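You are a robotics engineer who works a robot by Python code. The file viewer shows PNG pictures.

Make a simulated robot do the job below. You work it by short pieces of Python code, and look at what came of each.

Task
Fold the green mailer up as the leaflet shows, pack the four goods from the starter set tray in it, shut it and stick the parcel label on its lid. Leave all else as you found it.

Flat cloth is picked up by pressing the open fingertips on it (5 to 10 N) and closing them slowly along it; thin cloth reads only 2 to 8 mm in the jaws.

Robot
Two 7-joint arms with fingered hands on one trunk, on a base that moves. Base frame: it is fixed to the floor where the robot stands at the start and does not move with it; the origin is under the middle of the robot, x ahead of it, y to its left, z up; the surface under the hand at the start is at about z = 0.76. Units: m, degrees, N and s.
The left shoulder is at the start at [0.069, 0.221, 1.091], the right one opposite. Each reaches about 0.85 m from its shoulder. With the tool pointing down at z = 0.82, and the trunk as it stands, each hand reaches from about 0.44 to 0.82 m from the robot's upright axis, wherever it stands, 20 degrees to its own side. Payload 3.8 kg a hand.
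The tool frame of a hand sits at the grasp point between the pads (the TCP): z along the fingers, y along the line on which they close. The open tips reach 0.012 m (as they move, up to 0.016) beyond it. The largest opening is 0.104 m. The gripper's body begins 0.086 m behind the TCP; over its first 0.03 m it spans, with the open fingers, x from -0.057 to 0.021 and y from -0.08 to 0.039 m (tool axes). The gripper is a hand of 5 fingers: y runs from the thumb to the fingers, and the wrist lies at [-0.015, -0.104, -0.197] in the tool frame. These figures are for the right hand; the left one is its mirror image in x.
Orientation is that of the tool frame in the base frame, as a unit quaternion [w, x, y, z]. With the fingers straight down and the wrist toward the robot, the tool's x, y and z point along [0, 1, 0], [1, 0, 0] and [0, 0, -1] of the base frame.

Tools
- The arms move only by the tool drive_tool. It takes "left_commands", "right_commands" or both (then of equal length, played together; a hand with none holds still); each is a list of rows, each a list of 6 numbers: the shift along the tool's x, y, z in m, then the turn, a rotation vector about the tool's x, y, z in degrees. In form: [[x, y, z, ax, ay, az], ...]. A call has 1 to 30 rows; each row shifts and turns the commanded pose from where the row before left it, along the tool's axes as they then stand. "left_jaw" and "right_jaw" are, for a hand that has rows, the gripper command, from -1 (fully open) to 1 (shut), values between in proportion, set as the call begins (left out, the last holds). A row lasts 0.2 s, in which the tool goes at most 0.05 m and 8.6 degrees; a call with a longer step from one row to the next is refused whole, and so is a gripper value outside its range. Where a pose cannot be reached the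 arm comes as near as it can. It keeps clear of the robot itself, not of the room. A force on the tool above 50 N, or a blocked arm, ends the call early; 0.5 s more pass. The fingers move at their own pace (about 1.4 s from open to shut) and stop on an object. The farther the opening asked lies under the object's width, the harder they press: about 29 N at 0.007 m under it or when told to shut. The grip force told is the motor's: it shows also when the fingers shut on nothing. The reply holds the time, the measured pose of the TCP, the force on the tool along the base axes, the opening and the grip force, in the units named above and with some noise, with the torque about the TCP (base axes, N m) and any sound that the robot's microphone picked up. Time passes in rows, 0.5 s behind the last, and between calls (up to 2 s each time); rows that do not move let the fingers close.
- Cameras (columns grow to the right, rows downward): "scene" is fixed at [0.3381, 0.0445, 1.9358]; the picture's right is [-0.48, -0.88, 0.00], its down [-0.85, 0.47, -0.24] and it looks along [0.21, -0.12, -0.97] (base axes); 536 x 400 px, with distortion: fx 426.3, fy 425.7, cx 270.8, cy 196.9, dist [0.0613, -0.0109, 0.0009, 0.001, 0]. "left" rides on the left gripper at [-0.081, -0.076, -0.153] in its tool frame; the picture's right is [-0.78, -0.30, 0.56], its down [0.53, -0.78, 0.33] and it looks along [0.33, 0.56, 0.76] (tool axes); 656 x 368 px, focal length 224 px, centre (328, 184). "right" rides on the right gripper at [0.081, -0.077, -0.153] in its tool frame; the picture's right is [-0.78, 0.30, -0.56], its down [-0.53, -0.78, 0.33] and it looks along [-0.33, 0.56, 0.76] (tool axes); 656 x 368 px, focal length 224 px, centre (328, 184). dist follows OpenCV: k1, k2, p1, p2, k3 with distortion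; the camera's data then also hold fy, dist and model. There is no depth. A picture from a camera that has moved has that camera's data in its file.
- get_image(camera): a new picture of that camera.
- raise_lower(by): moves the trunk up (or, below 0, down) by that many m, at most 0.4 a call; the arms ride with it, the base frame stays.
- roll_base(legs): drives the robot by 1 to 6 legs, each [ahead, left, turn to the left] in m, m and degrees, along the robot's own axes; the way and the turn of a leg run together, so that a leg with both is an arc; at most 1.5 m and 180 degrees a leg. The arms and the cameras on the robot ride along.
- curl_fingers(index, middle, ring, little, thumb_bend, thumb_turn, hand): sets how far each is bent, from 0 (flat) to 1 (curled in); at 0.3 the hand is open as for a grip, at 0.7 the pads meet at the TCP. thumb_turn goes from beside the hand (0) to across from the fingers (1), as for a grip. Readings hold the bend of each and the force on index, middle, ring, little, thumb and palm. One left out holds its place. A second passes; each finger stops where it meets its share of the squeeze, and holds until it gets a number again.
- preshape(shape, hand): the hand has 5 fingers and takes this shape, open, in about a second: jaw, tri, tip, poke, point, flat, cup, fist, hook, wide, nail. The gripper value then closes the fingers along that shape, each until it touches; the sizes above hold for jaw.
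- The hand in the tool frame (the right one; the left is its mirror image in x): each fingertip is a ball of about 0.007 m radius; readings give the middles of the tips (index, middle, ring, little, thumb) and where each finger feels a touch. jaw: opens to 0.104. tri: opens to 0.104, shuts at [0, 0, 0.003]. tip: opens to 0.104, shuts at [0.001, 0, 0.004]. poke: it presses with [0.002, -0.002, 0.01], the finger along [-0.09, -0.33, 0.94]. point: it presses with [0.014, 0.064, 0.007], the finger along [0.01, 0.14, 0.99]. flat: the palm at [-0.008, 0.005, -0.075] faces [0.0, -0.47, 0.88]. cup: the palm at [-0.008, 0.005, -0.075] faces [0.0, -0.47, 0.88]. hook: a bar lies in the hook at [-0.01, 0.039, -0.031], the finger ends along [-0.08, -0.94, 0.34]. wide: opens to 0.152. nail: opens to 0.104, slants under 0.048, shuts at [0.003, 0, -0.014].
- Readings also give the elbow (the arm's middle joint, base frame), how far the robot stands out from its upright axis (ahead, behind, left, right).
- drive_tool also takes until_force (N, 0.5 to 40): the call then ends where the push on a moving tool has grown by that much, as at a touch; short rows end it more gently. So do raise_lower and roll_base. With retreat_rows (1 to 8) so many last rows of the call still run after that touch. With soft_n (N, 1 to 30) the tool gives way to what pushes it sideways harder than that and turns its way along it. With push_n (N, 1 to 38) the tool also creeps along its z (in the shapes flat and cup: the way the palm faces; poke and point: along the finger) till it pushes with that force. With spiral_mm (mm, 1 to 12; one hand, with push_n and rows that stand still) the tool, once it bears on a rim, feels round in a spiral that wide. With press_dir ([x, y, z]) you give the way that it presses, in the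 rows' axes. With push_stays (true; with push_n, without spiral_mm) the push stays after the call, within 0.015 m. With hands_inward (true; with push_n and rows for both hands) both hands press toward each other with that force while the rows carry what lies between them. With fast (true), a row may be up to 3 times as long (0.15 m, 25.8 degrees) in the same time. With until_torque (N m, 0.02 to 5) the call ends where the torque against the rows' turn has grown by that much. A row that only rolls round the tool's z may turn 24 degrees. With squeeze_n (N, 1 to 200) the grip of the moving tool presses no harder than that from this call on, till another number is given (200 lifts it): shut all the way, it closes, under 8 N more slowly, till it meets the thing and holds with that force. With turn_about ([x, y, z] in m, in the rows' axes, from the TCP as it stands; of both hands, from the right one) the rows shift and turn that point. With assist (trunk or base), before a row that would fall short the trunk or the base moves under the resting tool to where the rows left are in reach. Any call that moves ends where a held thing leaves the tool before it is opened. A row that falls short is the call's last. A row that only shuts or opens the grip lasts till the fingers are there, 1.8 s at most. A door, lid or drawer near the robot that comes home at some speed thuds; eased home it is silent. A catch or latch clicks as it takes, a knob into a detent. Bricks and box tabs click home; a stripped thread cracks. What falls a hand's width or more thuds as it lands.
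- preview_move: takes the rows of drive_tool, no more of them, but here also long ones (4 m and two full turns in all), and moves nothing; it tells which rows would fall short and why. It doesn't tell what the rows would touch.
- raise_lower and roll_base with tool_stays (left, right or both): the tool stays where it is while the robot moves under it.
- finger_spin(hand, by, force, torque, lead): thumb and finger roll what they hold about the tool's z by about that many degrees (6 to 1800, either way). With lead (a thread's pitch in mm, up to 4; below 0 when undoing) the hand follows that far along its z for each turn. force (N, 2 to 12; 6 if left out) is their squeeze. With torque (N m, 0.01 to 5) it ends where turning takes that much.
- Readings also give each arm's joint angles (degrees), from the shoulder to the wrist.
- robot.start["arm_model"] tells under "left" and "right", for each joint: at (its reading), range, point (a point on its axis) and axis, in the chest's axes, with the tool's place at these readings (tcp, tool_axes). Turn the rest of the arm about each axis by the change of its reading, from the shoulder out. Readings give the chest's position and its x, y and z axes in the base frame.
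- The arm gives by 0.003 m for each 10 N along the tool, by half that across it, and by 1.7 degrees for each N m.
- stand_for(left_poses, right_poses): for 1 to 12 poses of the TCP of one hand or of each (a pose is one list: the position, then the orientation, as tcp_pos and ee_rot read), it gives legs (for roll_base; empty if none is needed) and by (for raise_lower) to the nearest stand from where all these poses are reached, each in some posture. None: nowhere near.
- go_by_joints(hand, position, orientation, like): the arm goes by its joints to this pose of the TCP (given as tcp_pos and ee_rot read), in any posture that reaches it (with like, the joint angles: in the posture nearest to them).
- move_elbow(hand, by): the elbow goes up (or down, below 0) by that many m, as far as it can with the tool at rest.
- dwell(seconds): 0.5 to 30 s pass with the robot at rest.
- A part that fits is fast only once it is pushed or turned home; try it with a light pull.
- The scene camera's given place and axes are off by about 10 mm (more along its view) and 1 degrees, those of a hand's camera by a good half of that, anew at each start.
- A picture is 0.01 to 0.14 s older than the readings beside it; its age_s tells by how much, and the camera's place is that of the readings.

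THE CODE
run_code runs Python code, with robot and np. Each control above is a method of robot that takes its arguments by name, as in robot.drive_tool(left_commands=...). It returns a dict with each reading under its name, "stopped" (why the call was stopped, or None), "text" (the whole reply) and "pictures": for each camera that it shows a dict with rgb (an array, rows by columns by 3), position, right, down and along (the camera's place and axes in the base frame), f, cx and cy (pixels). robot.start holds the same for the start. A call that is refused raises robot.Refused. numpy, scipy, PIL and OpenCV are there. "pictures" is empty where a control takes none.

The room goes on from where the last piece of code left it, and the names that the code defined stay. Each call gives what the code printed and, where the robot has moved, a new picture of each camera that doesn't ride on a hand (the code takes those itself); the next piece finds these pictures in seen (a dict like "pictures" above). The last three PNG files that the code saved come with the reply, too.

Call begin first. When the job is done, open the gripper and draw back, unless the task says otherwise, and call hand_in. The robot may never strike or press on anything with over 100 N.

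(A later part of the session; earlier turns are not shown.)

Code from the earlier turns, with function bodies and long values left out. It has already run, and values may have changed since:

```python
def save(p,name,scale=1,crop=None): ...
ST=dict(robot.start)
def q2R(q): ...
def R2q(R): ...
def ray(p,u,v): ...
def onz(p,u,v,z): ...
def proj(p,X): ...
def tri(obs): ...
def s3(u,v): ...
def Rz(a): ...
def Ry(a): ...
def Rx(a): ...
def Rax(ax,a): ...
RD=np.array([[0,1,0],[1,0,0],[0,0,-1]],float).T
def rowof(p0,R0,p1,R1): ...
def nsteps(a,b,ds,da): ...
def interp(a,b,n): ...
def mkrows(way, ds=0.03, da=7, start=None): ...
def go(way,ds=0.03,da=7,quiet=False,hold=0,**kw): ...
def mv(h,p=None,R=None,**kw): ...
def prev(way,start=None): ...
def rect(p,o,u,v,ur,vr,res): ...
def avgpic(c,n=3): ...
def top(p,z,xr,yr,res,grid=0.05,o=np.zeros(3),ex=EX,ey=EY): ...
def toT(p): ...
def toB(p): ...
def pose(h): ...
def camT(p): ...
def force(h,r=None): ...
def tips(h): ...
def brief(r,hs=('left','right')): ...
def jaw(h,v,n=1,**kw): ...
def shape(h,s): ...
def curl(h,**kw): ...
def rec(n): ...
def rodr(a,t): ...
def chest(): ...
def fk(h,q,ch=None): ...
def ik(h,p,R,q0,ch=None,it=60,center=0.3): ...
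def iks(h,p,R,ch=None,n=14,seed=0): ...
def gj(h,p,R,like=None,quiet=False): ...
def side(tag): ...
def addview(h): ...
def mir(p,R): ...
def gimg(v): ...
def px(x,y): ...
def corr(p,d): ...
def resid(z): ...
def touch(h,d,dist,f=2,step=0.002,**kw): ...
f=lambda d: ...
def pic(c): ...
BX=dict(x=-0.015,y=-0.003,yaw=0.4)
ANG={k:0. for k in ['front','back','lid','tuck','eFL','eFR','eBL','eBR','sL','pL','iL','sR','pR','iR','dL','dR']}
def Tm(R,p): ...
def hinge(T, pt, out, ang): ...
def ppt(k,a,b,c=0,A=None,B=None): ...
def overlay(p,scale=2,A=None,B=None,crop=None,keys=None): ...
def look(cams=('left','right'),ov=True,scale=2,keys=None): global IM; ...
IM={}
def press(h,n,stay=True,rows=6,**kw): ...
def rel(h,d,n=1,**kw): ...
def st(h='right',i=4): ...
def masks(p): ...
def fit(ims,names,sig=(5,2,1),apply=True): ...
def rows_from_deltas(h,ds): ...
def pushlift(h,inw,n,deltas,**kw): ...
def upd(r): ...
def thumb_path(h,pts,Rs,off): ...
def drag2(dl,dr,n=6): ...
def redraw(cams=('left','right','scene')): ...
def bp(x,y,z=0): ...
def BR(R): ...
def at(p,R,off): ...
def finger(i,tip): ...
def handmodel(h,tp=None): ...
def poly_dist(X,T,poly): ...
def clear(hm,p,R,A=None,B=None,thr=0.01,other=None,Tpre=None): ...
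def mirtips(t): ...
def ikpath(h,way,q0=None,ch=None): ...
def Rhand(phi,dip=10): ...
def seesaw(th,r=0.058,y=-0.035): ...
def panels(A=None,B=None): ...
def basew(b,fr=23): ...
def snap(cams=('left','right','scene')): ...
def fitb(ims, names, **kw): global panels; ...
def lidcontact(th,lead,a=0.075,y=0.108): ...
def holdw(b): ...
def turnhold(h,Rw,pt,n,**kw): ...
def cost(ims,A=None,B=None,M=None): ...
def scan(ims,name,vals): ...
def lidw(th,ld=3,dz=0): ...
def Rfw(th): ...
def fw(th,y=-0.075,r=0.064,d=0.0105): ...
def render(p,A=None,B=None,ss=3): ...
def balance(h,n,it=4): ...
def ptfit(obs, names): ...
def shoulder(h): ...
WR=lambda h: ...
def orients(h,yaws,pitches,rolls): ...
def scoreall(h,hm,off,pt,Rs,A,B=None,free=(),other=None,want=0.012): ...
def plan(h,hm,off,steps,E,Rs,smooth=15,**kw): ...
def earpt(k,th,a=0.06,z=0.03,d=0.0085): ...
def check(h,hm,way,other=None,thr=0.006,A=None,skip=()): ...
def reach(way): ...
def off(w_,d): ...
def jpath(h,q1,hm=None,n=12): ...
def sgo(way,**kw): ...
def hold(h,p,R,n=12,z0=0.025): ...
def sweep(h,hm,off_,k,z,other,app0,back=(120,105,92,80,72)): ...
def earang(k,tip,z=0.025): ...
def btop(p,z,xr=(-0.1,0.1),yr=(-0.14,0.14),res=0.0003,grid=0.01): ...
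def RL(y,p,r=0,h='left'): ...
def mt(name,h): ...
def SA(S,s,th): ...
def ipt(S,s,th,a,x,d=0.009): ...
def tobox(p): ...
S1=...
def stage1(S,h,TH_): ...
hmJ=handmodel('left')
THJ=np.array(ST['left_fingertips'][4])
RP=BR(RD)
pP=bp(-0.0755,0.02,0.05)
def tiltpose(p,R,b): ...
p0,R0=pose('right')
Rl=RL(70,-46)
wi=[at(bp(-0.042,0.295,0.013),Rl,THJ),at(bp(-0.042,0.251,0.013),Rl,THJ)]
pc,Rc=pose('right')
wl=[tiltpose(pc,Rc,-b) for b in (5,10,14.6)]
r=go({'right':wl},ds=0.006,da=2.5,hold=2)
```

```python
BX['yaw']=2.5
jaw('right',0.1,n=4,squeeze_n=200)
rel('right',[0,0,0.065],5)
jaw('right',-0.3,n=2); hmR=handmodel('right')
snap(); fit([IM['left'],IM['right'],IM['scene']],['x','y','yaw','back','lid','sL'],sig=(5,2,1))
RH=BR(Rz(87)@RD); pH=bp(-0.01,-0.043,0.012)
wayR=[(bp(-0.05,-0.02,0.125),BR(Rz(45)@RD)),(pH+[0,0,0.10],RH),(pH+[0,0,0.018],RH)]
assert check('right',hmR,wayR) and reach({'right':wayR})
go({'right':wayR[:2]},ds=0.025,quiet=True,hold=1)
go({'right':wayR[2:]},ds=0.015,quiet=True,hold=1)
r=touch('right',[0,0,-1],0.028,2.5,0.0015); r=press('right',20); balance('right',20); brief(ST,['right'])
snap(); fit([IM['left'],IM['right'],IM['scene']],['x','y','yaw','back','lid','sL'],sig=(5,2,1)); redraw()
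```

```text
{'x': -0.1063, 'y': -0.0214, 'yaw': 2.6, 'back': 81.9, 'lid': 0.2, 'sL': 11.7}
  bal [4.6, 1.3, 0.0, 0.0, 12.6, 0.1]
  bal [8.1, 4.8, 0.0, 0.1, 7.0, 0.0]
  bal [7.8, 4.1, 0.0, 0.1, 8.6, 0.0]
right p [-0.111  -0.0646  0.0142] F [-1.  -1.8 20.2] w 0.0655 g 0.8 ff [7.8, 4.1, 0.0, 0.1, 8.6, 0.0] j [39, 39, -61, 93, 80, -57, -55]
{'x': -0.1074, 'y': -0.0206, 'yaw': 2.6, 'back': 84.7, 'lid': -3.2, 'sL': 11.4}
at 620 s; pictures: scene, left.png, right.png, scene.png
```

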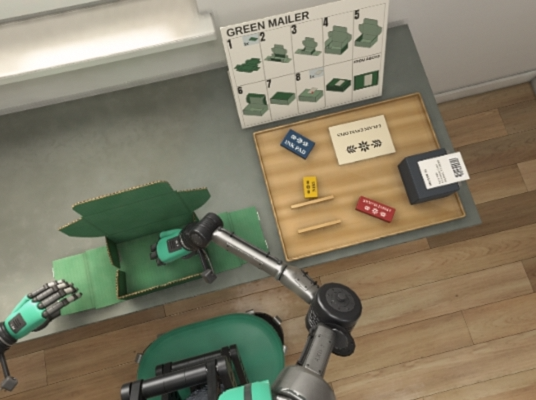

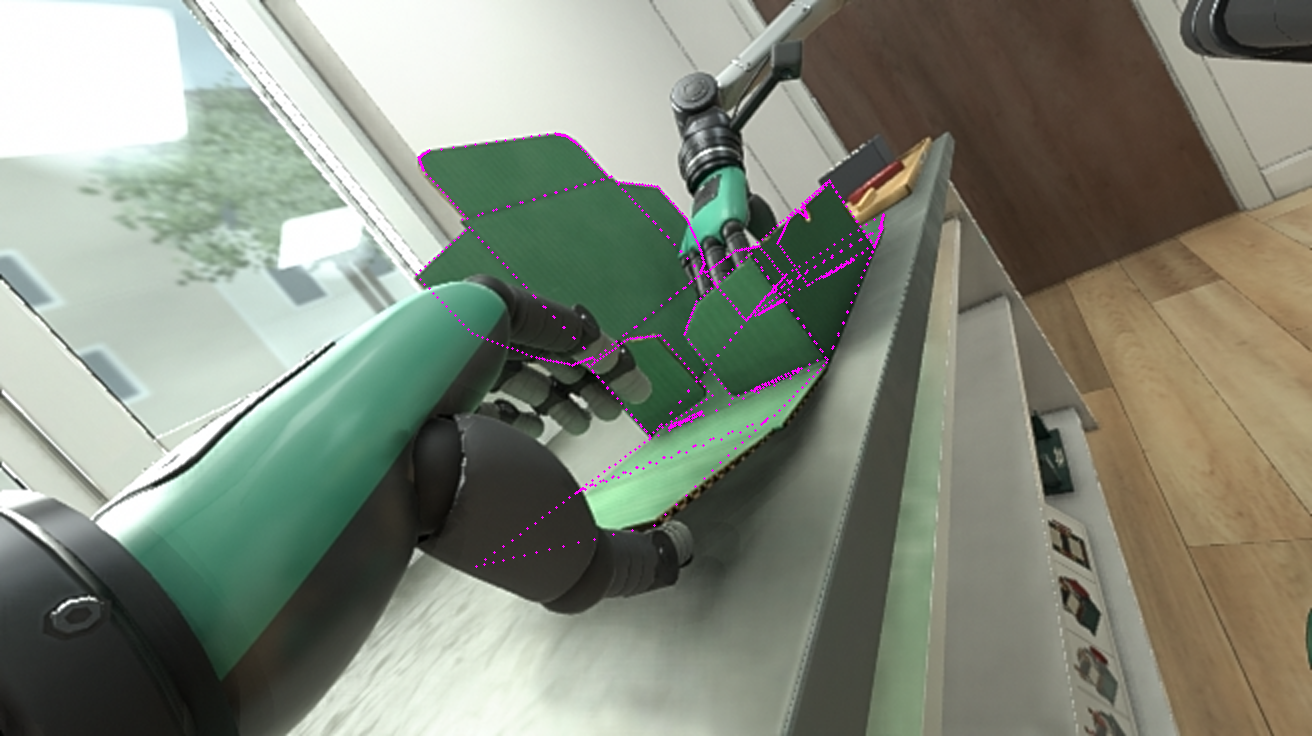

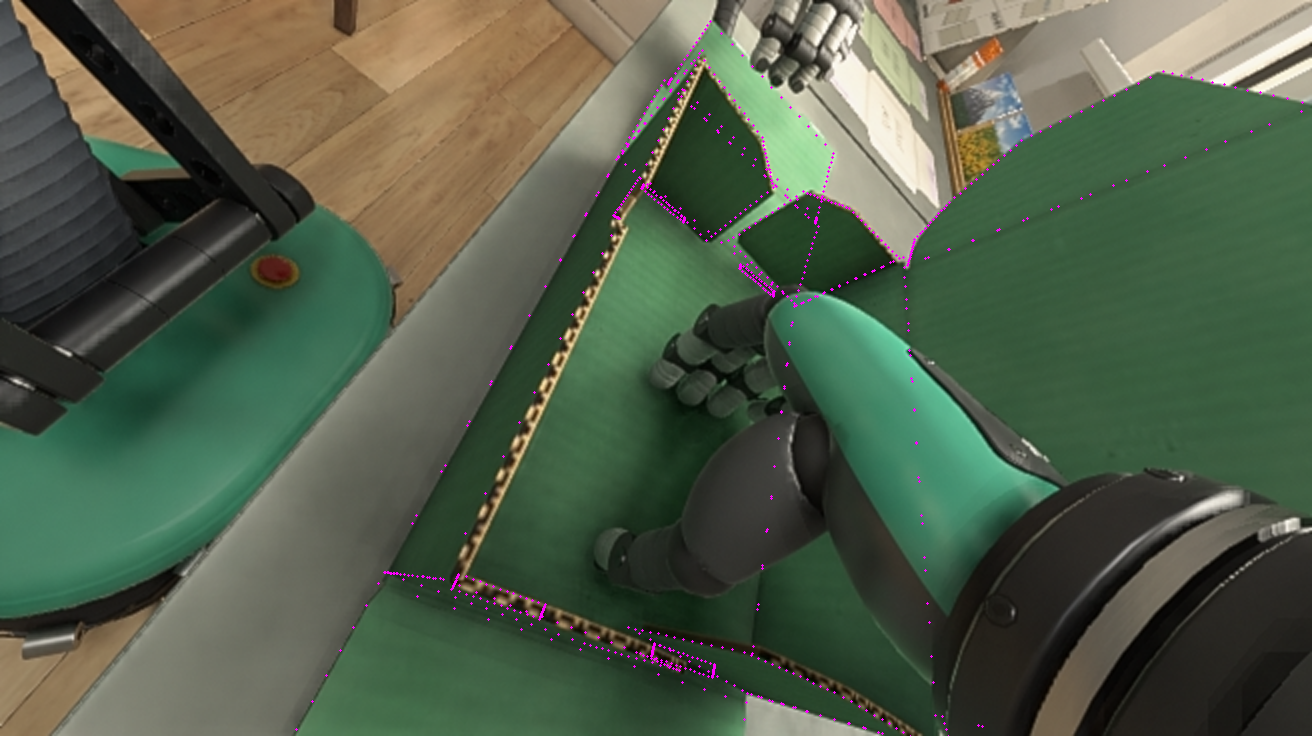

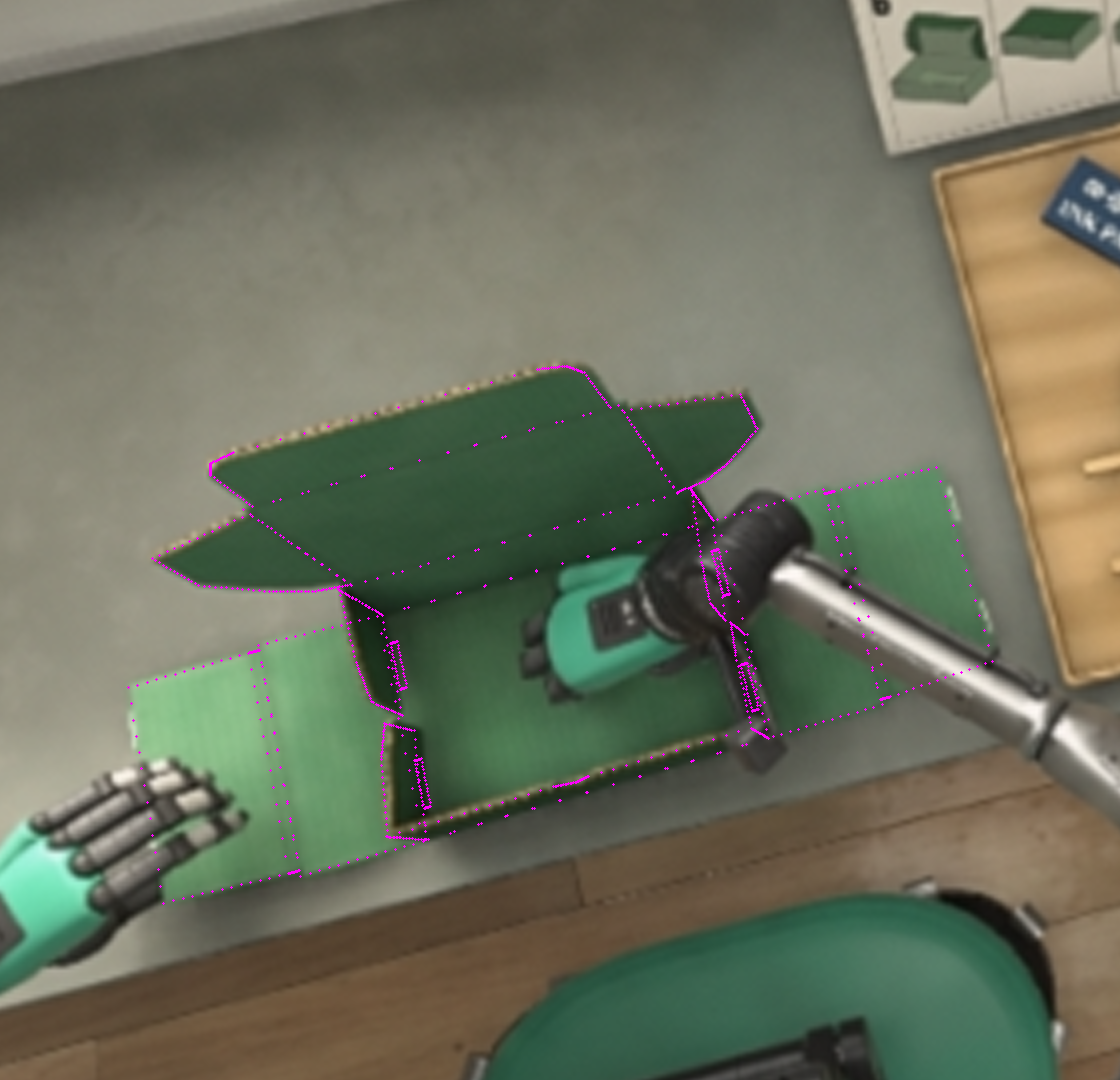

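```python
print(tobox(tips('left')[4]))
w1=stage1('L','left',THJ); oth=(handmodel('right'),*pose('right'))
assert reach({'left':w1[1:]})
for w in w1[1:5]:
    r=go({'left':[w]},ds=0.008,da=3,quiet=True); st('left')
    if r['stopped'] or np.linalg.norm(force('left'))>7: break
ANG.update(SA('L',65,24))
snap(); redraw()
```

```text
[-0.0474  0.2533  0.0137]
left tip [-0.1574  0.2242  0.0463] F [-1.   0.7 -0.3] ff [0.0, 0.1, 0.0, 0.1, 0.8, 0.0] touch [None, None, None, None, [-0.0019, -0.033, -0.0219]] 
left tip [-0.1477  0.2052  0.0786] F [-0.4  1.5 -1.3] ff [0.0, 0.0, 0.0, 0.1, 1.0, 0.1] touch [None, None, None, None, [-0.0033, -0.0278, 0.0021]] 
left tip [-0.1422  0.1734  0.1087] F [ 0.4  1.1 -0.7] ff [0.1, 0.1, 0.0, 0.1, 0.8, 0.0] touch [None, None, None, None, [-0.0018, -0.0264, 0.0045]] 
left tip [-0.1343  0.1414  0.126 ] F [-1.1  0.6 -0.6] ff [0.0, 0.0, 0.0, 0.0, 0.8, 0.1] touch [None, None, None, None, [-0.0024, -0.0293, 0.0069]]
at 627 s; pictures: scene, left.png, right.png, scene.png
```

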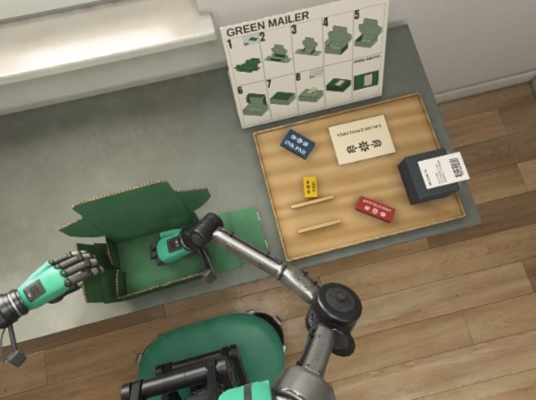

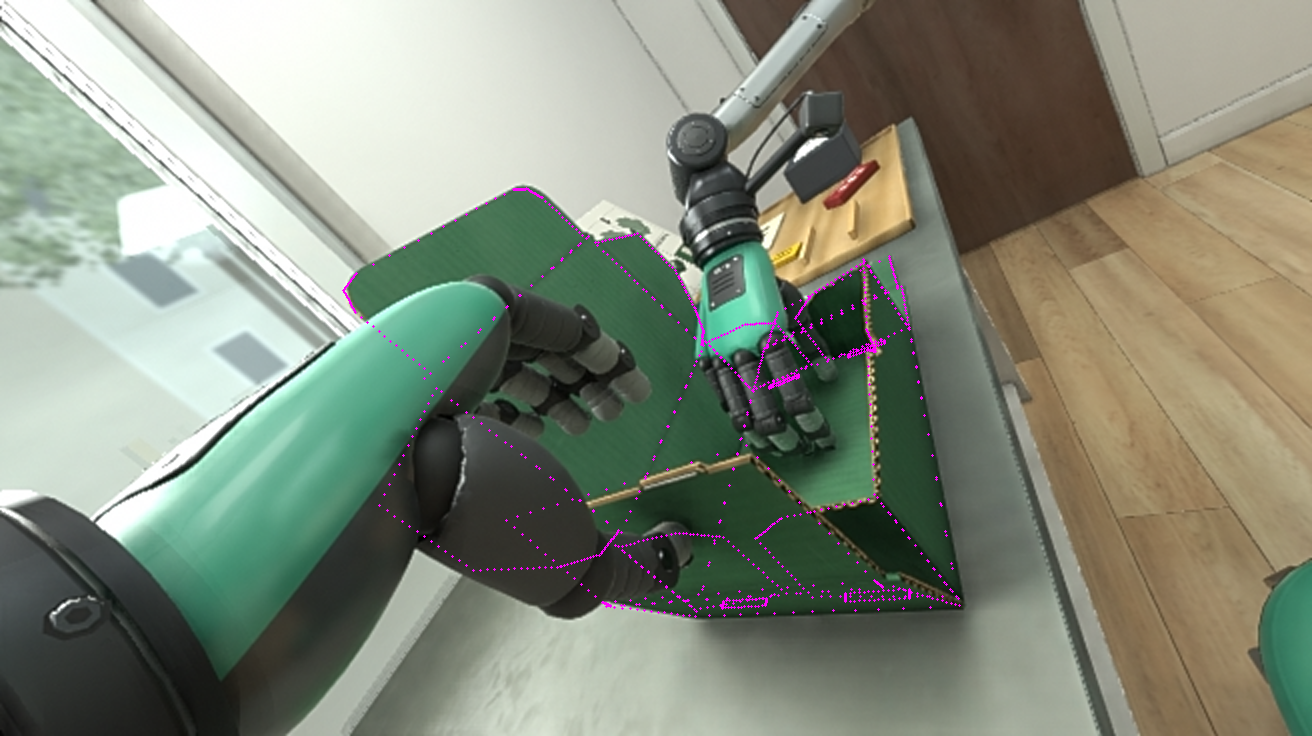

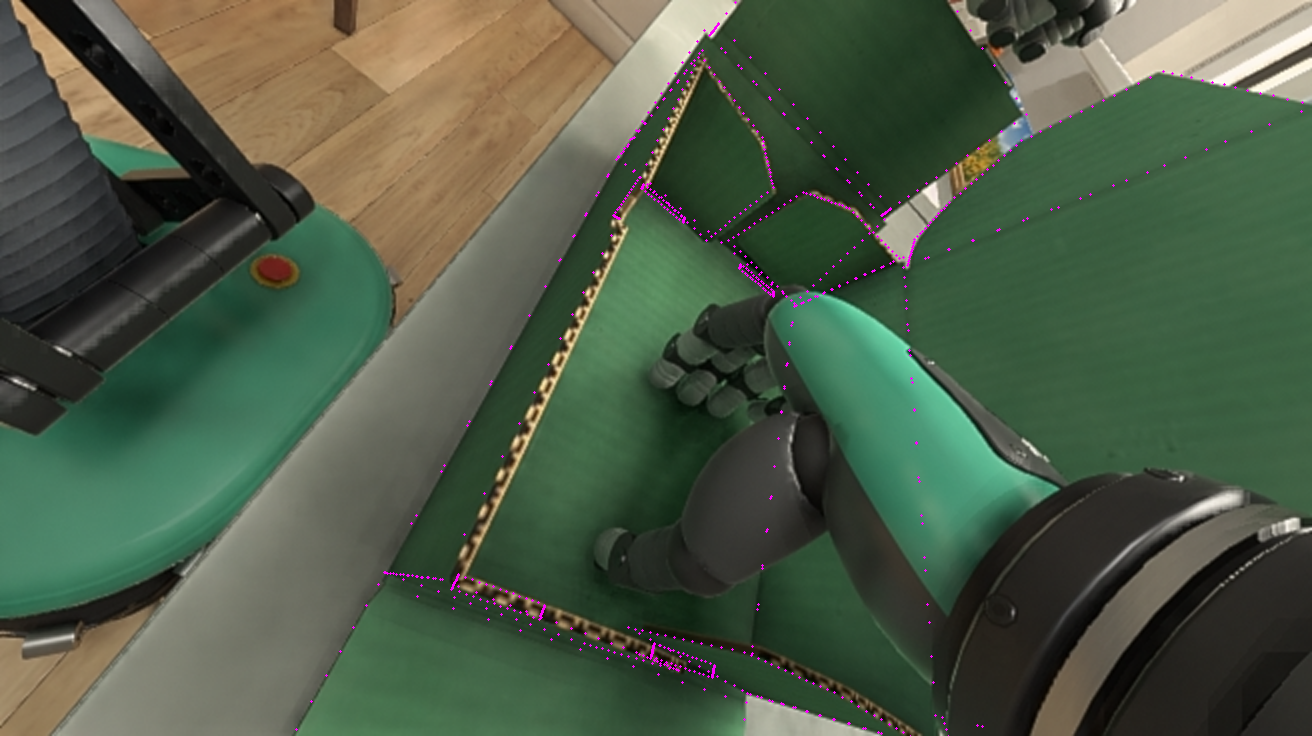

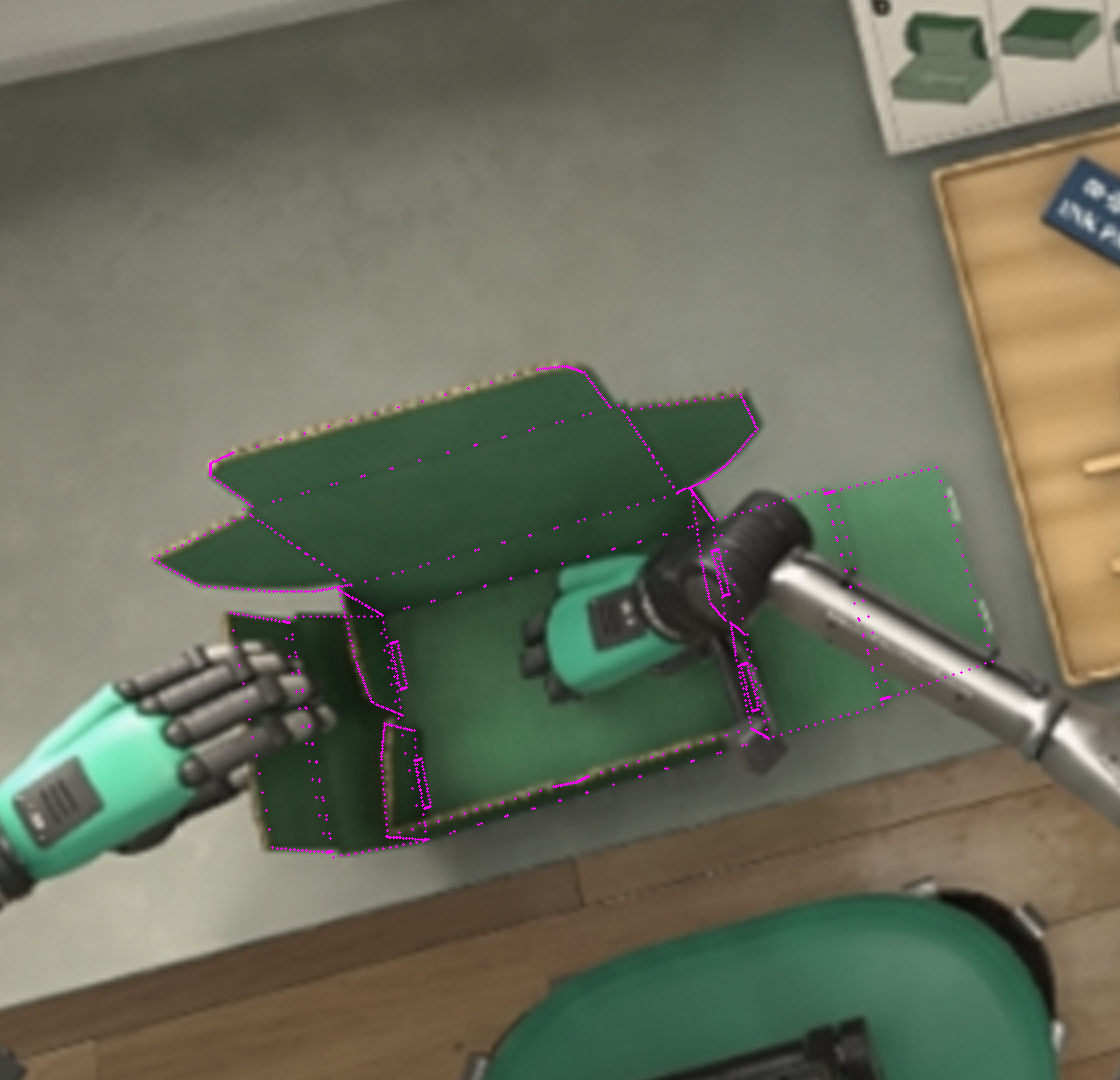

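```python
for w,q in zip(w1[5:],S1[5:]):
    print(q[:2],clear(hmJ,*w,A=SA('L',q[0],q[1]),thr=0.008,other=oth))
    r=go({'left':[w]},ds=0.008,da=3,quiet=True); st('left')
    ANG.update(SA('L',q[0],q[1]))
    if r['stopped'] or np.linalg.norm(force('left'))>7: break
snap(); redraw()
```

```text
(80, 30) [(0, 'iL', 'thumbtip')]
left tip [-0.1333  0.1019  0.1334] F [ 0.2  1.3 -0.1] ff [0.1, 0.1, 0.0, 0.0, 0.9, 0.0] touch [None, None, None, None, [-0.0006, -0.0294, 0.0075]] 
(90, 38) [(0, 'iL', 'thumbtip')]
left tip [-0.1314  0.0723  0.1258] F [0.5 2.5 0.7] ff [0.0, 0.0, 0.0, 0.0, 2.5, 0.1] touch [None, None, None, None, [-0.0018, -0.0373, 0.0099]] 
(90, 55) [(0, 'iL', 'thumbtip'), (40, 'other:palm', 'indextip')]
left tip [-0.1323  0.0547  0.124 ] F [0.6 1.9 1.1] ff [0.0, 0.1, 0.0, 0.1, 2.2, 0.0] touch [None, None, None, None, [-0.0041, -0.0349, 0.0118]] 
(90, 72) [(0, 'iL', 'thumbtip'), (21, 'other:palm', 'indextip')]
left tip [-0.1307  0.047   0.1064] F [-0.8 -0.7  3. ] ff [0.0, 0.0, 0.0, 0.1, 2.5, 0.0] touch [None, None, None, None, [-0.0043, -0.0369, 0.012]]
at 632 s; pictures: scene, left.png, right.png, scene.png
```

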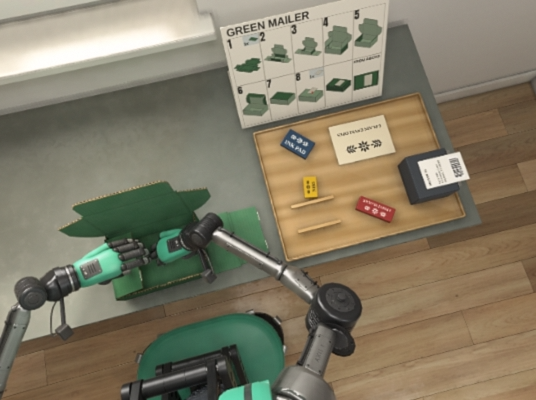

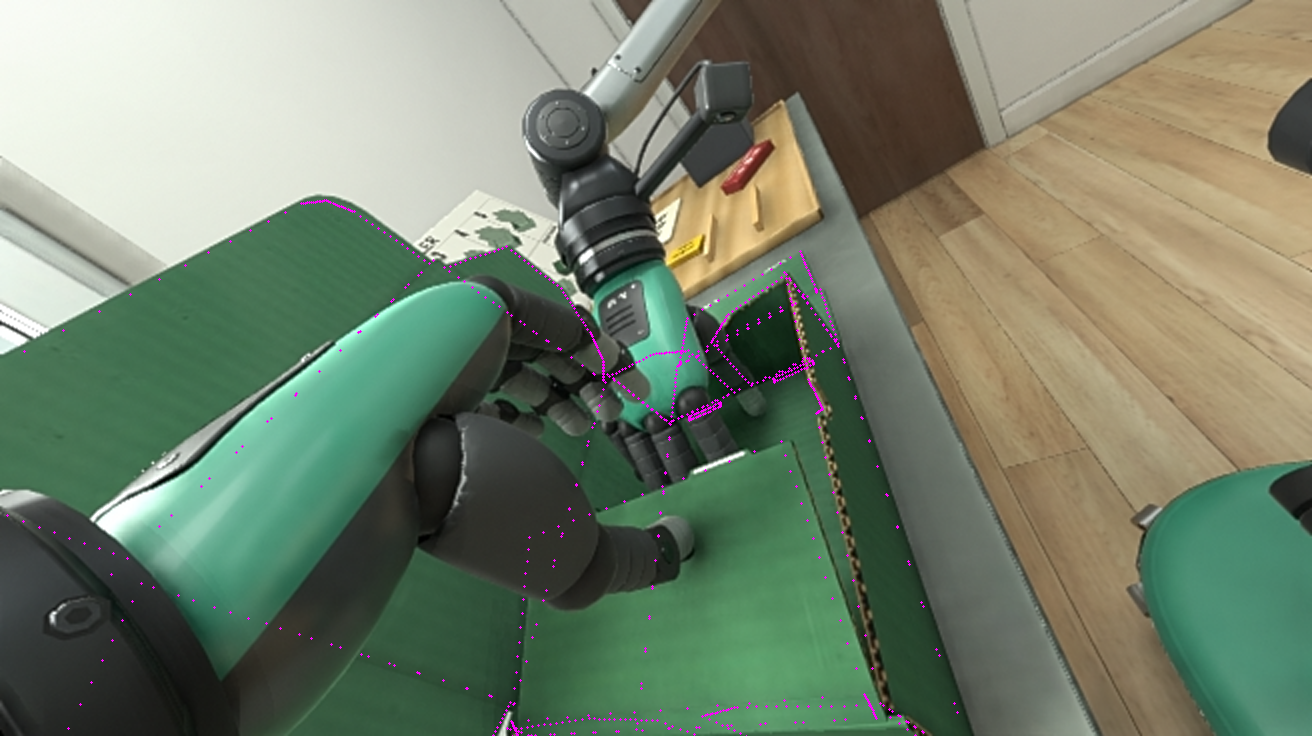

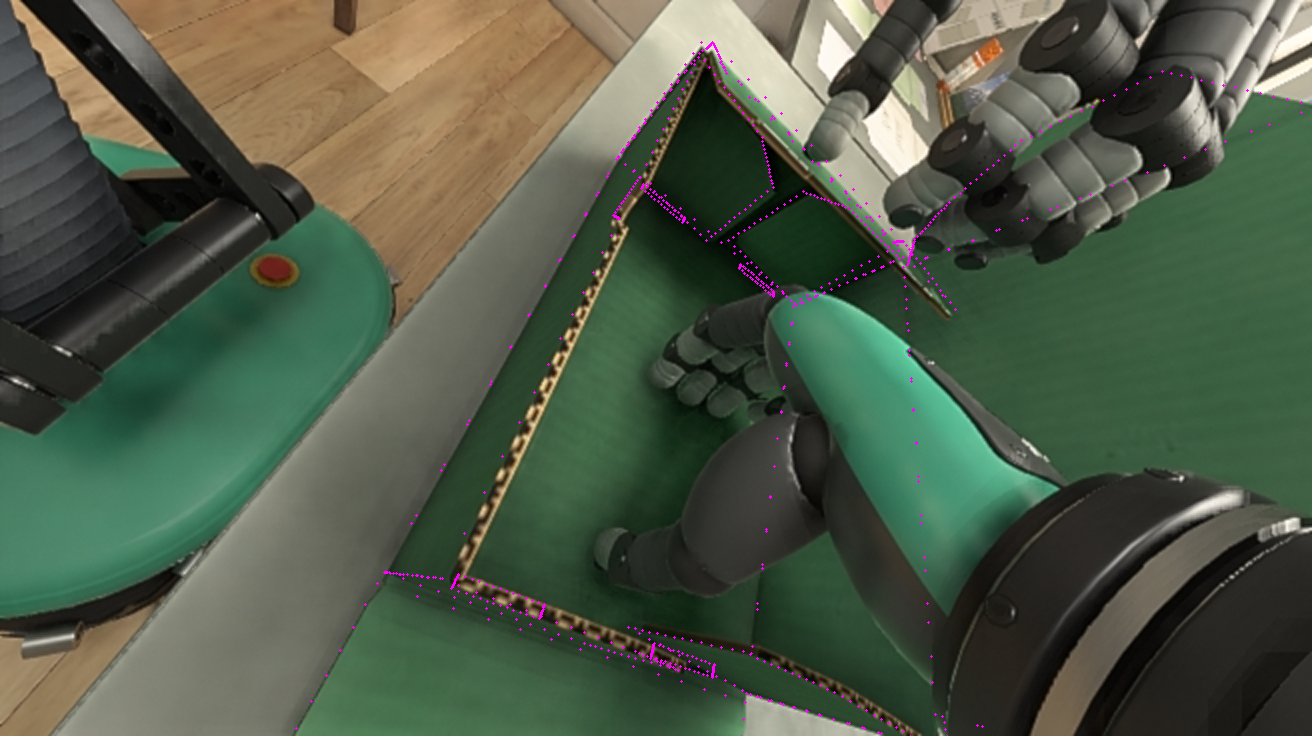

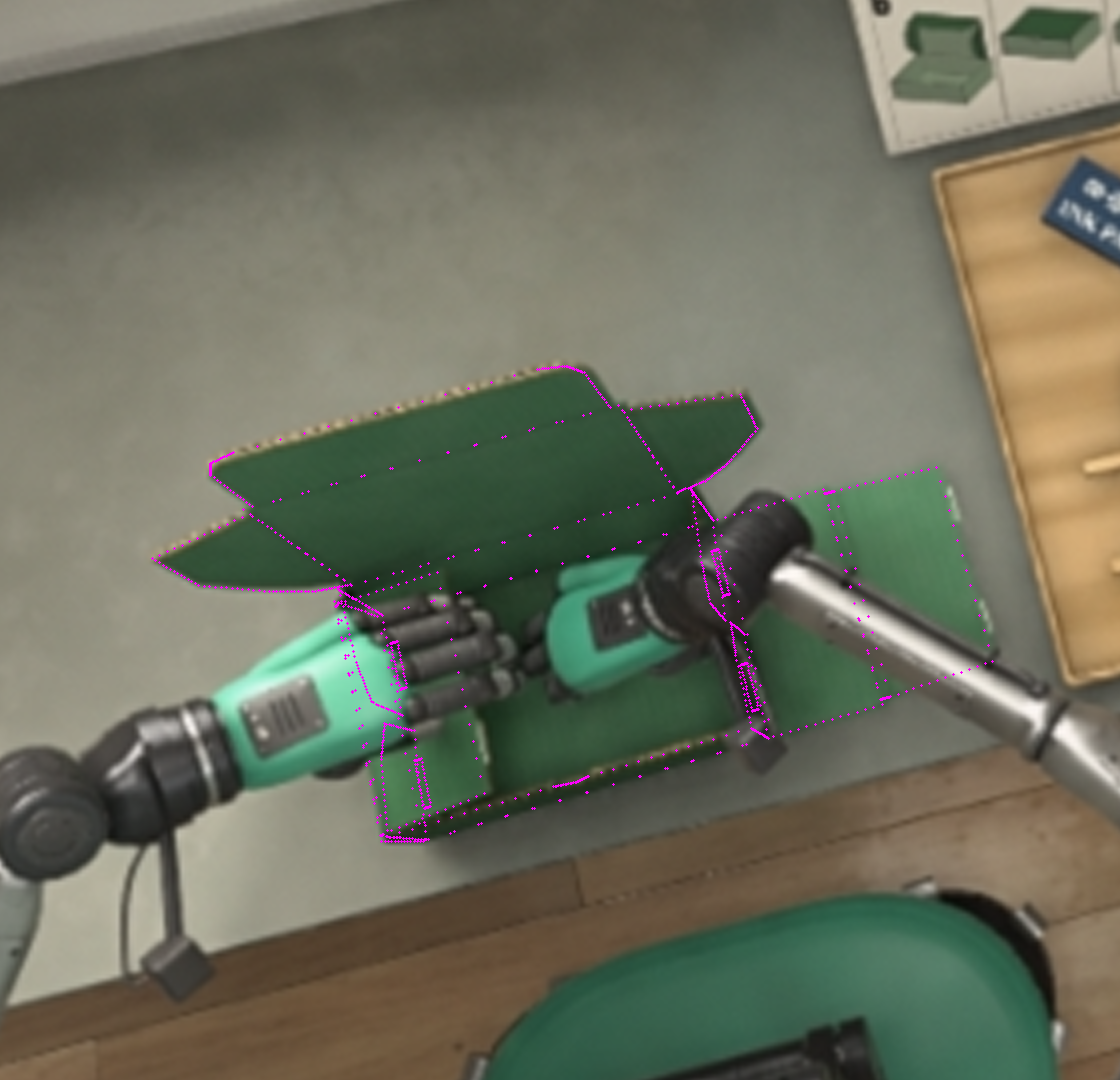

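```python
bk=[at(ipt('L',90,55,0.052,-0.02),RL(80,-28),THJ),at(ipt('L',85,42,0.055,-0.02),RL(80,-32),THJ),at(ipt('L',70,36,0.057,-0.02),RL(80,-36),THJ),at(bp(-0.02,0.165,0.13),RL(80,-38),THJ),at(bp(-0.02,0.21,0.135),RL(80,-38),THJ),at(bp(-0.02,0.275,0.135),RL(80,-38),THJ)]
assert reach({'left':bk})
for w in bk:
    r=go({'left':[w]},ds=0.012,da=3,quiet=True); print(tobox(tips('left')[4]).round(3),ST['left_finger forces'])
ANG.update(SA('L',55,35))
snap(); fit([IM['left'],IM['right'],IM['scene']],['sL','pL'],sig=(8,4,2,1)); redraw()
```

```text
[-0.02   0.081  0.118] [0.0, 0.1, 0.0, 0.1, 1.4, 0.1]
[-0.018  0.097  0.133] [0.0, 0.0, 0.1, 0.0, 0.3, 0.1]
[-0.018  0.139  0.136] [0.1, 0.0, 0.1, 0.0, 0.1, 0.0]
[-0.022  0.165  0.132] [0.0, 0.0, 0.1, 0.0, 0.0, 0.0]
[-0.02   0.211  0.134] [0.0, 0.1, 0.0, 0.0, 0.0, 0.1]
[-0.017  0.275  0.134] [0.1, 0.0, 0.1, 0.0, 0.1, 0.1]
{'sL': 64.4, 'pL': 22.4}
at 640 s; pictures: scene, left.png, right.png, scene.png
```

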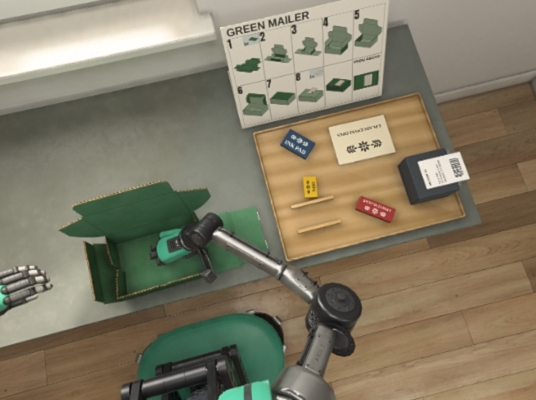

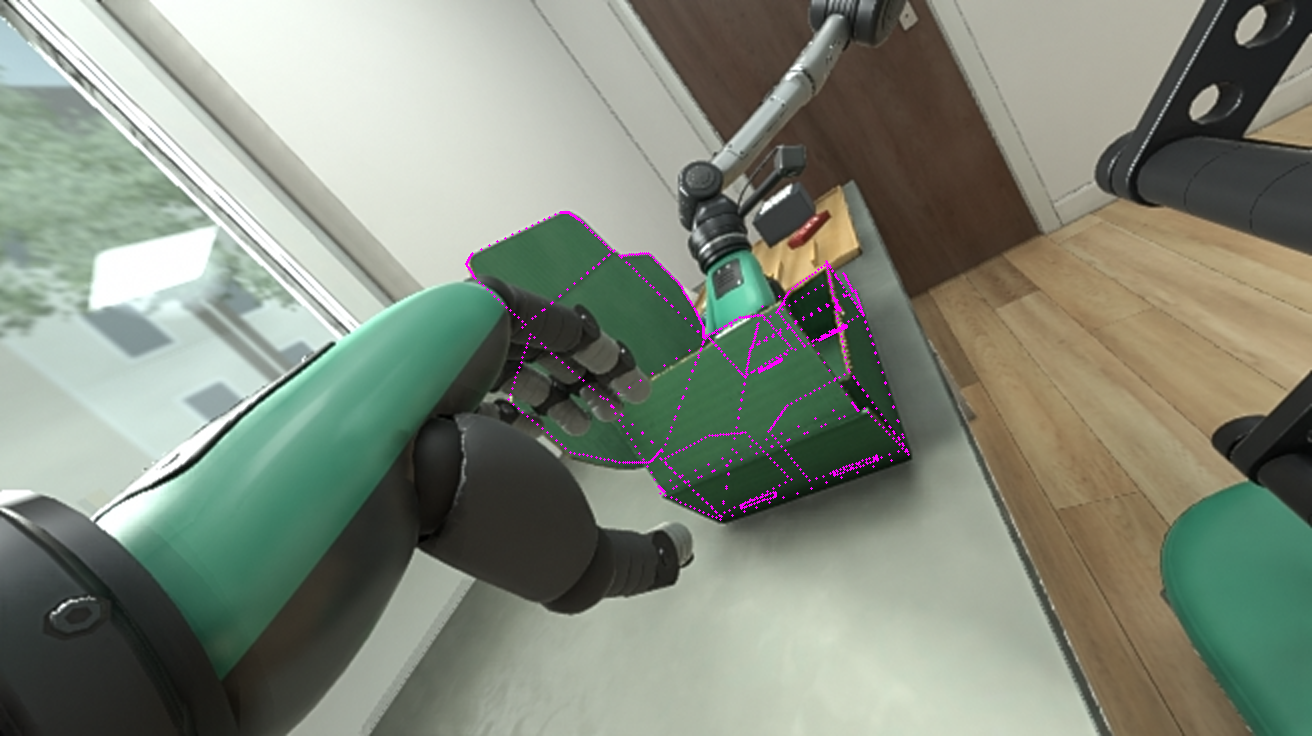

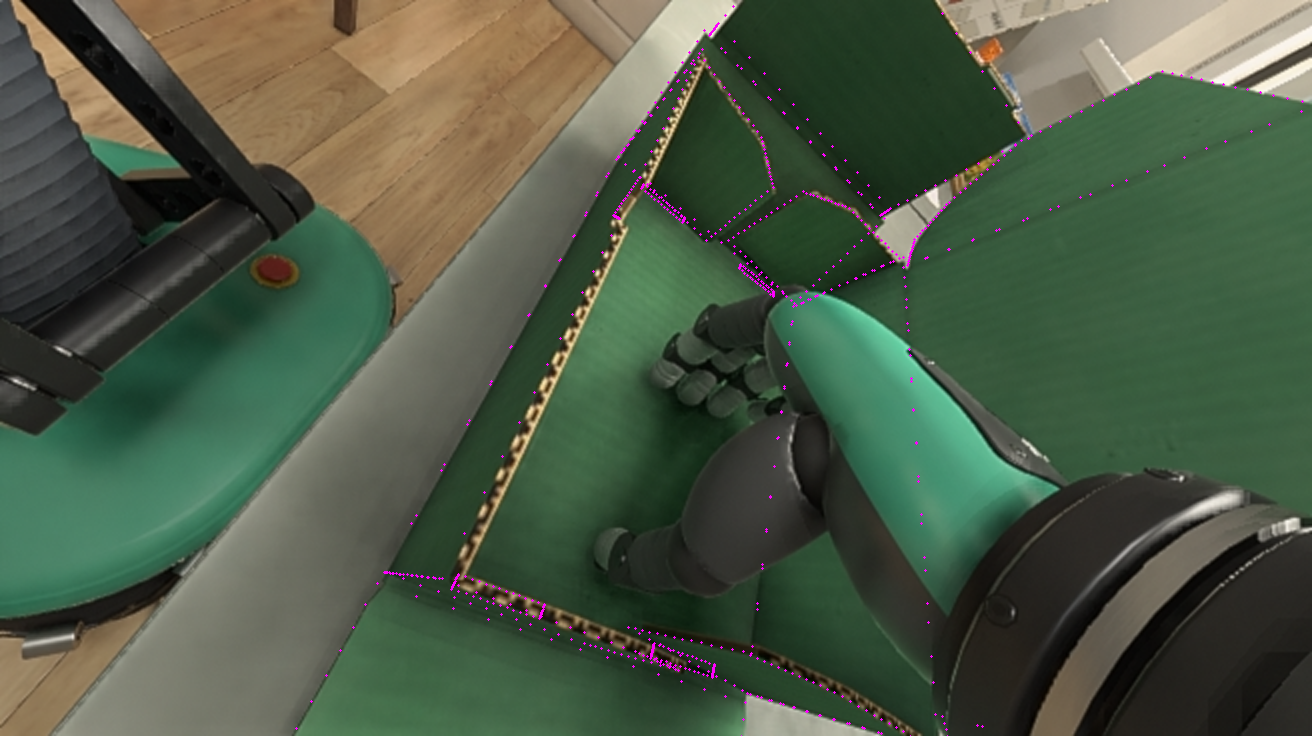

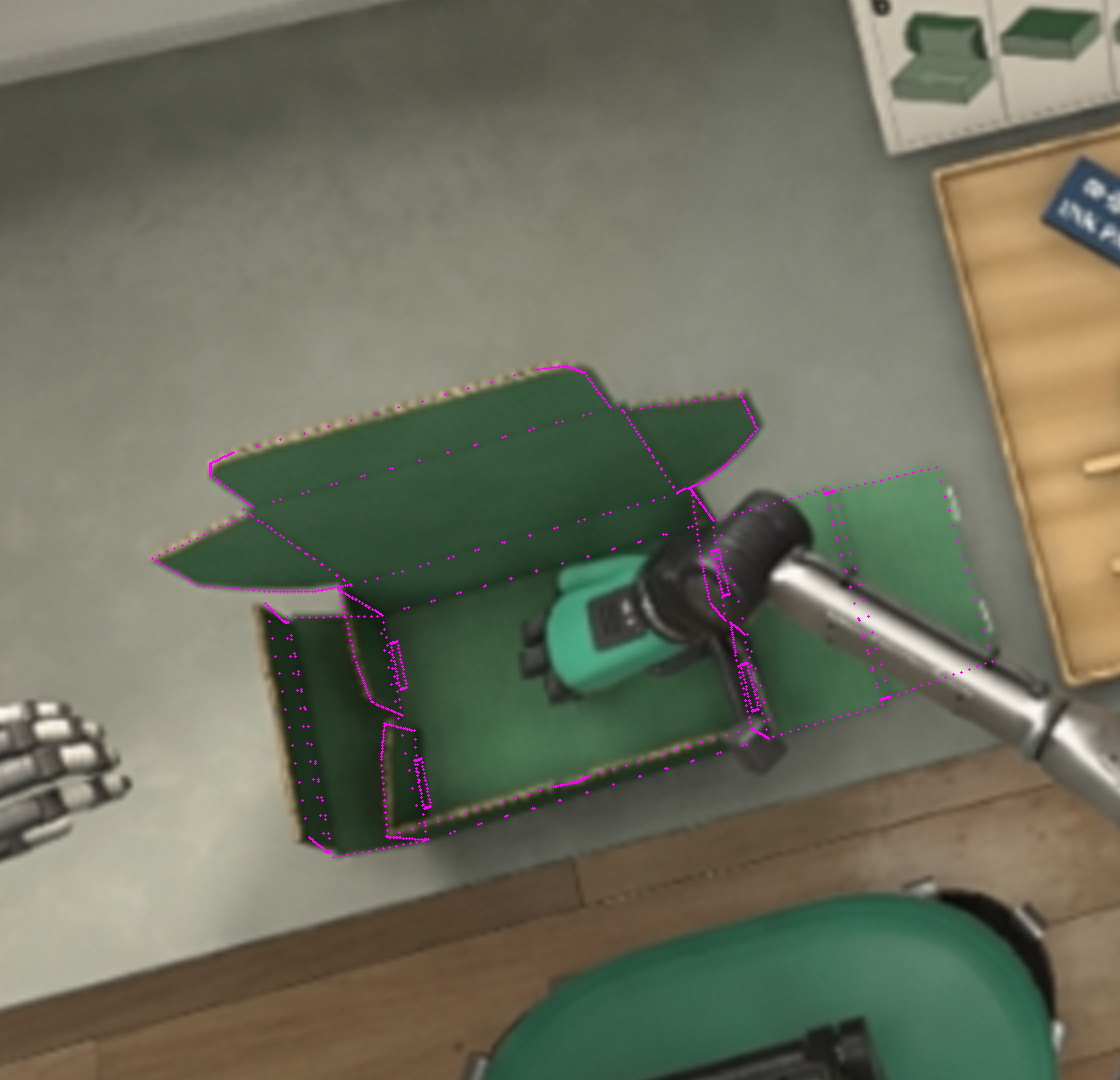

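```python
ANG.update(SA('L',65,37))
def hm_j(h,v):
    a,b,c=mt('jaw-1',h),mt('jaw0',h),mt('jaw.9',h)
    t=b+(a-b)*(-v) if v<0 else b+(c-b)*v/0.9
    return handmodel(h,t)
def roll_step(S,h,s,th,a,tz=None,D=None,yaw=88,x=-0.008,ty=0.128):
    sg=1 if S=='L' else -1
    F=tobox(ipt(S,s,th,a,0,0.008)); Fy,Fz=F[1]*sg,F[2]
    if tz is None:
        D,pit=D; T=np.array([Fy+D*np.cos(np.radians(pit)),Fz-D*np.sin(np.radians(pit))])
    else:
        T=np.array([ty,tz]); D=np.hypot(T[0]-Fy,T[1]-Fz); pit=np.degrees(np.arctan2(Fz-T[1],T[0]-Fy))
    R=RL(yaw,-pit,0,h); mid=bp(x,sg*(Fy+T[0])/2,(Fz+T[1])/2)
    v=(0.067-D)/0.054
    return dict(w=at(mid,R,np.array([0,0,0.0035])),v=v,A=SA(S,s,th),pit=pit,D=D,T=T,F=(Fy,Fz))
def stage2(S,h,s0,th0):
    L=[roll_step(S,h,s0-14,th0,0.047,D=(0.067,36)),roll_step(S,h,s0,th0,0.047,D=(0.067,36)),roll_step(S,h,78,42,0.047,D=(0.067,34)),roll_step(S,h,89,48,0.047,D=(0.067,33)),roll_step(S,h,90,62,0.047,D=(0.067,32)),roll_step(S,h,90,76,0.047,D=(0.067,29)),
       roll_step(S,h,90,90,0.047,D=(0.067,22)),roll_step(S,h,90,105,0.047,D=(0.067,17)),roll_step(S,h,90,120,0.046,tz=0.05),roll_step(S,h,90,133,0.046,tz=0.046),roll_step(S,h,90,146,0.046,tz=0.042),roll_step(S,h,90,156,0.046,tz=0.038),roll_step(S,h,90,165,0.046,tz=0.034),roll_step(S,h,90,173,0.046,tz=0.031),roll_step(S,h,90,180,0.046,tz=0.03)]
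    return L
L2=stage2('L','left',65,37)
for k,q in enumerate(L2):
    print(k,q['A']['sL'],q['A']['pL']*2,'v %.2f pit %.0f'%(q['v'],q['pit']),np.round(q['F'],3),q['T'].round(3),clear(hm_j('left',q['v']),*q['w'],A=q['A'] if k else None,thr=0.007,other=oth))
print(check('left',hmJ,[L2[0]['w']],oth),reach({'left':[q['w'] for q in L2]}))
```

```text
0 51 37.0 v 0.00 pit 36 [0.177 0.113] [0.232 0.074] []
1 65 37.0 v 0.00 pit 36 [0.149 0.124] [0.203 0.085] [(1, 'iL', 'indextip'), (1, 'iL', 'middletip'), (3, 'iL', 'ringtip'), (5, 'iL', 'index'), (6, 'iL', 'middle')]
2 78 42.0 v 0.00 pit 34 [0.116 0.127] [0.172 0.089] [(0, 'iL', 'middletip'), (1, 'iL', 'indextip'), (4, 'iL', 'ringtip')]
3 89 48.0 v 0.00 pit 33 [0.088 0.121] [0.144 0.085] [(0, 'iL', 'middletip'), (1, 'iL', 'indextip'), (4, 'iL', 'ringtip')]
4 90 62.0 v 0.00 pit 32 [0.077 0.112] [0.134 0.076] [(0, 'iL', 'middletip'), (1, 'iL', 'indextip'), (4, 'iL', 'ringtip')]
5 90 76.0 v 0.00 pit 29 [0.07  0.101] [0.129 0.069] [(0, 'iL', 'middletip'), (1, 'iL', 'indextip'), (2, 'sL', 'thumbtip'), (4, 'iL', 'ringtip'), (5, 'pL', 'thumbtip')]
6 90 90.0 v 0.00 pit 22 [0.066 0.09 ] [0.129 0.065] [(0, 'iL', 'middletip'), (1, 'iL', 'indextip'), (2, 'sL', 'thumbtip'), (4, 'iL', 'ringtip')]
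7 90 105.0 v 0.00 pit 17 [0.065 0.077] [0.129 0.057] [(-1, 'iL', 'middletip'), (1, 'iL', 'indextip'), (3, 'iL', 'ringtip'), (3, 'sL', 'thumbtip')]
8 90 120.0 v 0.11 pit 14 [0.069 0.064] [0.128 0.05 ] [(-1, 'iL', 'middletip'), (0, 'iL', 'indextip'), (1, 'sL', 'thumbtip'), (3, 'iL', 'ringtip')]
9 90 133.0 v 0.21 pit 9 [0.073 0.054] [0.128 0.046] [(-1, 'iL', 'middletip'), (0, 'iL', 'indextip'), (1, 'sL', 'thumbtip'), (2, 'iL', 'ringtip')]
10 90 146.0 v 0.34 pit 4 [0.079 0.045] [0.128 0.042] [(-1, 'iL', 'middletip'), (0, 'iL', 'indextip'), (1, 'sL', 'thumbtip'), (2, 'iL', 'ringtip')]
11 90 156.0 v 0.46 pit 2 [0.086 0.04 ] [0.128 0.038] [(-1, 'iL', 'indextip'), (-1, 'iL', 'middletip'), (1, 'sL', 'thumbtip'), (2, 'iL', 'ringtip'), (7, 'iL', 'littletip')]
12 90 165.0 v 0.57 pit 3 [0.092 0.036] [0.128 0.034] [(-1, 'iL', 'indextip'), (-1, 'iL', 'middletip'), (1, 'iL', 'ringtip'), (1, 'sL', 'thumbtip'), (5, 'iL', 'littletip')]
13 90 173.0 v 0.68 pit 4 [0.098 0.033] [0.128 0.031] [(-1, 'iL', 'indextip'), (-1, 'iL', 'middletip'), (0, 'iL', 'ringtip'), (1, 'sL', 'thumbtip'), (2, 'iL', 'littletip'), (4, 'eFL', 'indextip'), (5, 'iL', 'little'), (6, 'eBL', 'middletip'), (6, 'eFL', 'middletip'), (7, 'eBL', 'ringtip')]
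14 90 180.0 v 0.79 pit 3 [0.104 0.031] [0.128 0.03 ] [(-2, 'eFL', 'indextip'), (-1, 'iL', 'indextip'), (-1, 'iL', 'middletip'), (0, 'iL', 'ringtip'), (1, 'eBL', 'middletip'), (1, 'eBL', 'ringtip'), (1, 'iL', 'little'), (1, 'iL', 'littletip'), (1, 'sL', 'thumbtip'), (2, 'eBL', 'littletip'), (2, 'eFL', 'middletip'), (2, 'pL', 'little'), (3, 'eBL', 'little'), (6, 'sL', 'indextip'), (6, 'sL', 'middletip'), (7, 'sL', 'ringtip')]
True True
at 640 s; pictures: scene
```

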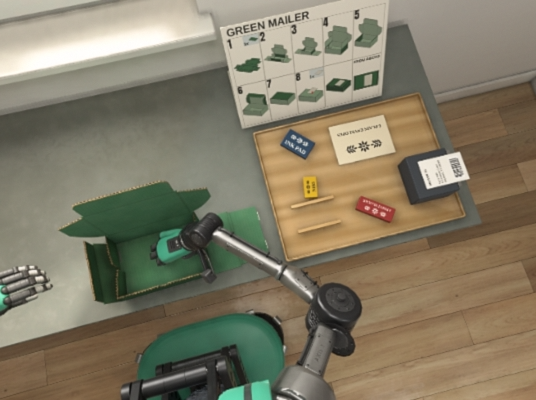

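```python
go({'left':[L2[0]['w']]},ds=0.015,da=4,quiet=True,hold=1)
def runroll(h,L,ks,fmax=8):
    for k in ks:
        q=L[k]
        r=go({h:[q['w']]},ds=0.007,da=3,quiet=True)
        snd=[l for l in r['text'].split('\n') if 'sound' in l.lower() or 'click' in l.lower()]
        if abs(q['v']-JV[h])>0.04:
            r=jaw(h,float(q['v']),n=1); JV[h]=q['v']
            snd+=[l for l in r['text'].split('\n') if 'sound' in l.lower() or 'click' in l.lower()]
        ANG.update(q['A']); tp=tips(h)
        print(k,'mid',tobox(tp[1]).round(4),'th',tobox(tp[4]).round(4),'F',force(h).round(1),ST[h+'_finger forces'],snd,r['stopped'] or '')
        if r['stopped'] or np.linalg.norm(force(h))>fmax: print('HALT'); break
JV={'left':0.0,'right':-0.3}
runroll('left',L2,range(1,8))
snap(); redraw()
```

```text
1 mid [0.0063 0.1483 0.1237] th [-0.0066  0.2027  0.0857] F [ 0.2 -0.   0.4] [0.0, 0.2, 0.0, 0.1, 0.0, 0.0] [] 
2 mid [0.0043 0.1155 0.1259] th [-0.0084  0.1715  0.0901] F [-0.8  0.5 -0.6] [0.3, 0.1, 0.0, 0.0, 0.0, 0.0] [] 
3 mid [0.0025 0.0894 0.1202] th [-0.0099  0.1457  0.0847] F [0.6 0.6 0.7] [1.2, 0.0, 0.1, 0.0, 0.0, 0.0] [] 
4 mid [0.0048 0.0787 0.1103] th [-0.0084  0.1356  0.0761] F [-0.7  0.8  1.7] [1.6, 0.1, 0.1, 0.1, 0.0, 0.0] [] 
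5 mid [0.0039 0.0712 0.1019] th [-0.0077  0.1288  0.0704] F [-0.8  0.9  2. ] [0.1, 2.2, 0.0, 0.0, 0.1, 0.0] [] 
6 mid [0.0039 0.0657 0.0885] th [-0.0096  0.1298  0.0634] F [ 1.4 -0.1  2.8] [0.0, 2.6, 0.0, 0.0, 0.1, 0.0] [] 
7 mid [0.0035 0.0645 0.0782] th [-0.0094  0.1293  0.0584] F [-1.2 -0.7  2.7] [0.0, 3.0, 0.1, 0.0, 0.0, 0.1] []
at 650 s; pictures: scene, left.png, right.png, scene.png
```

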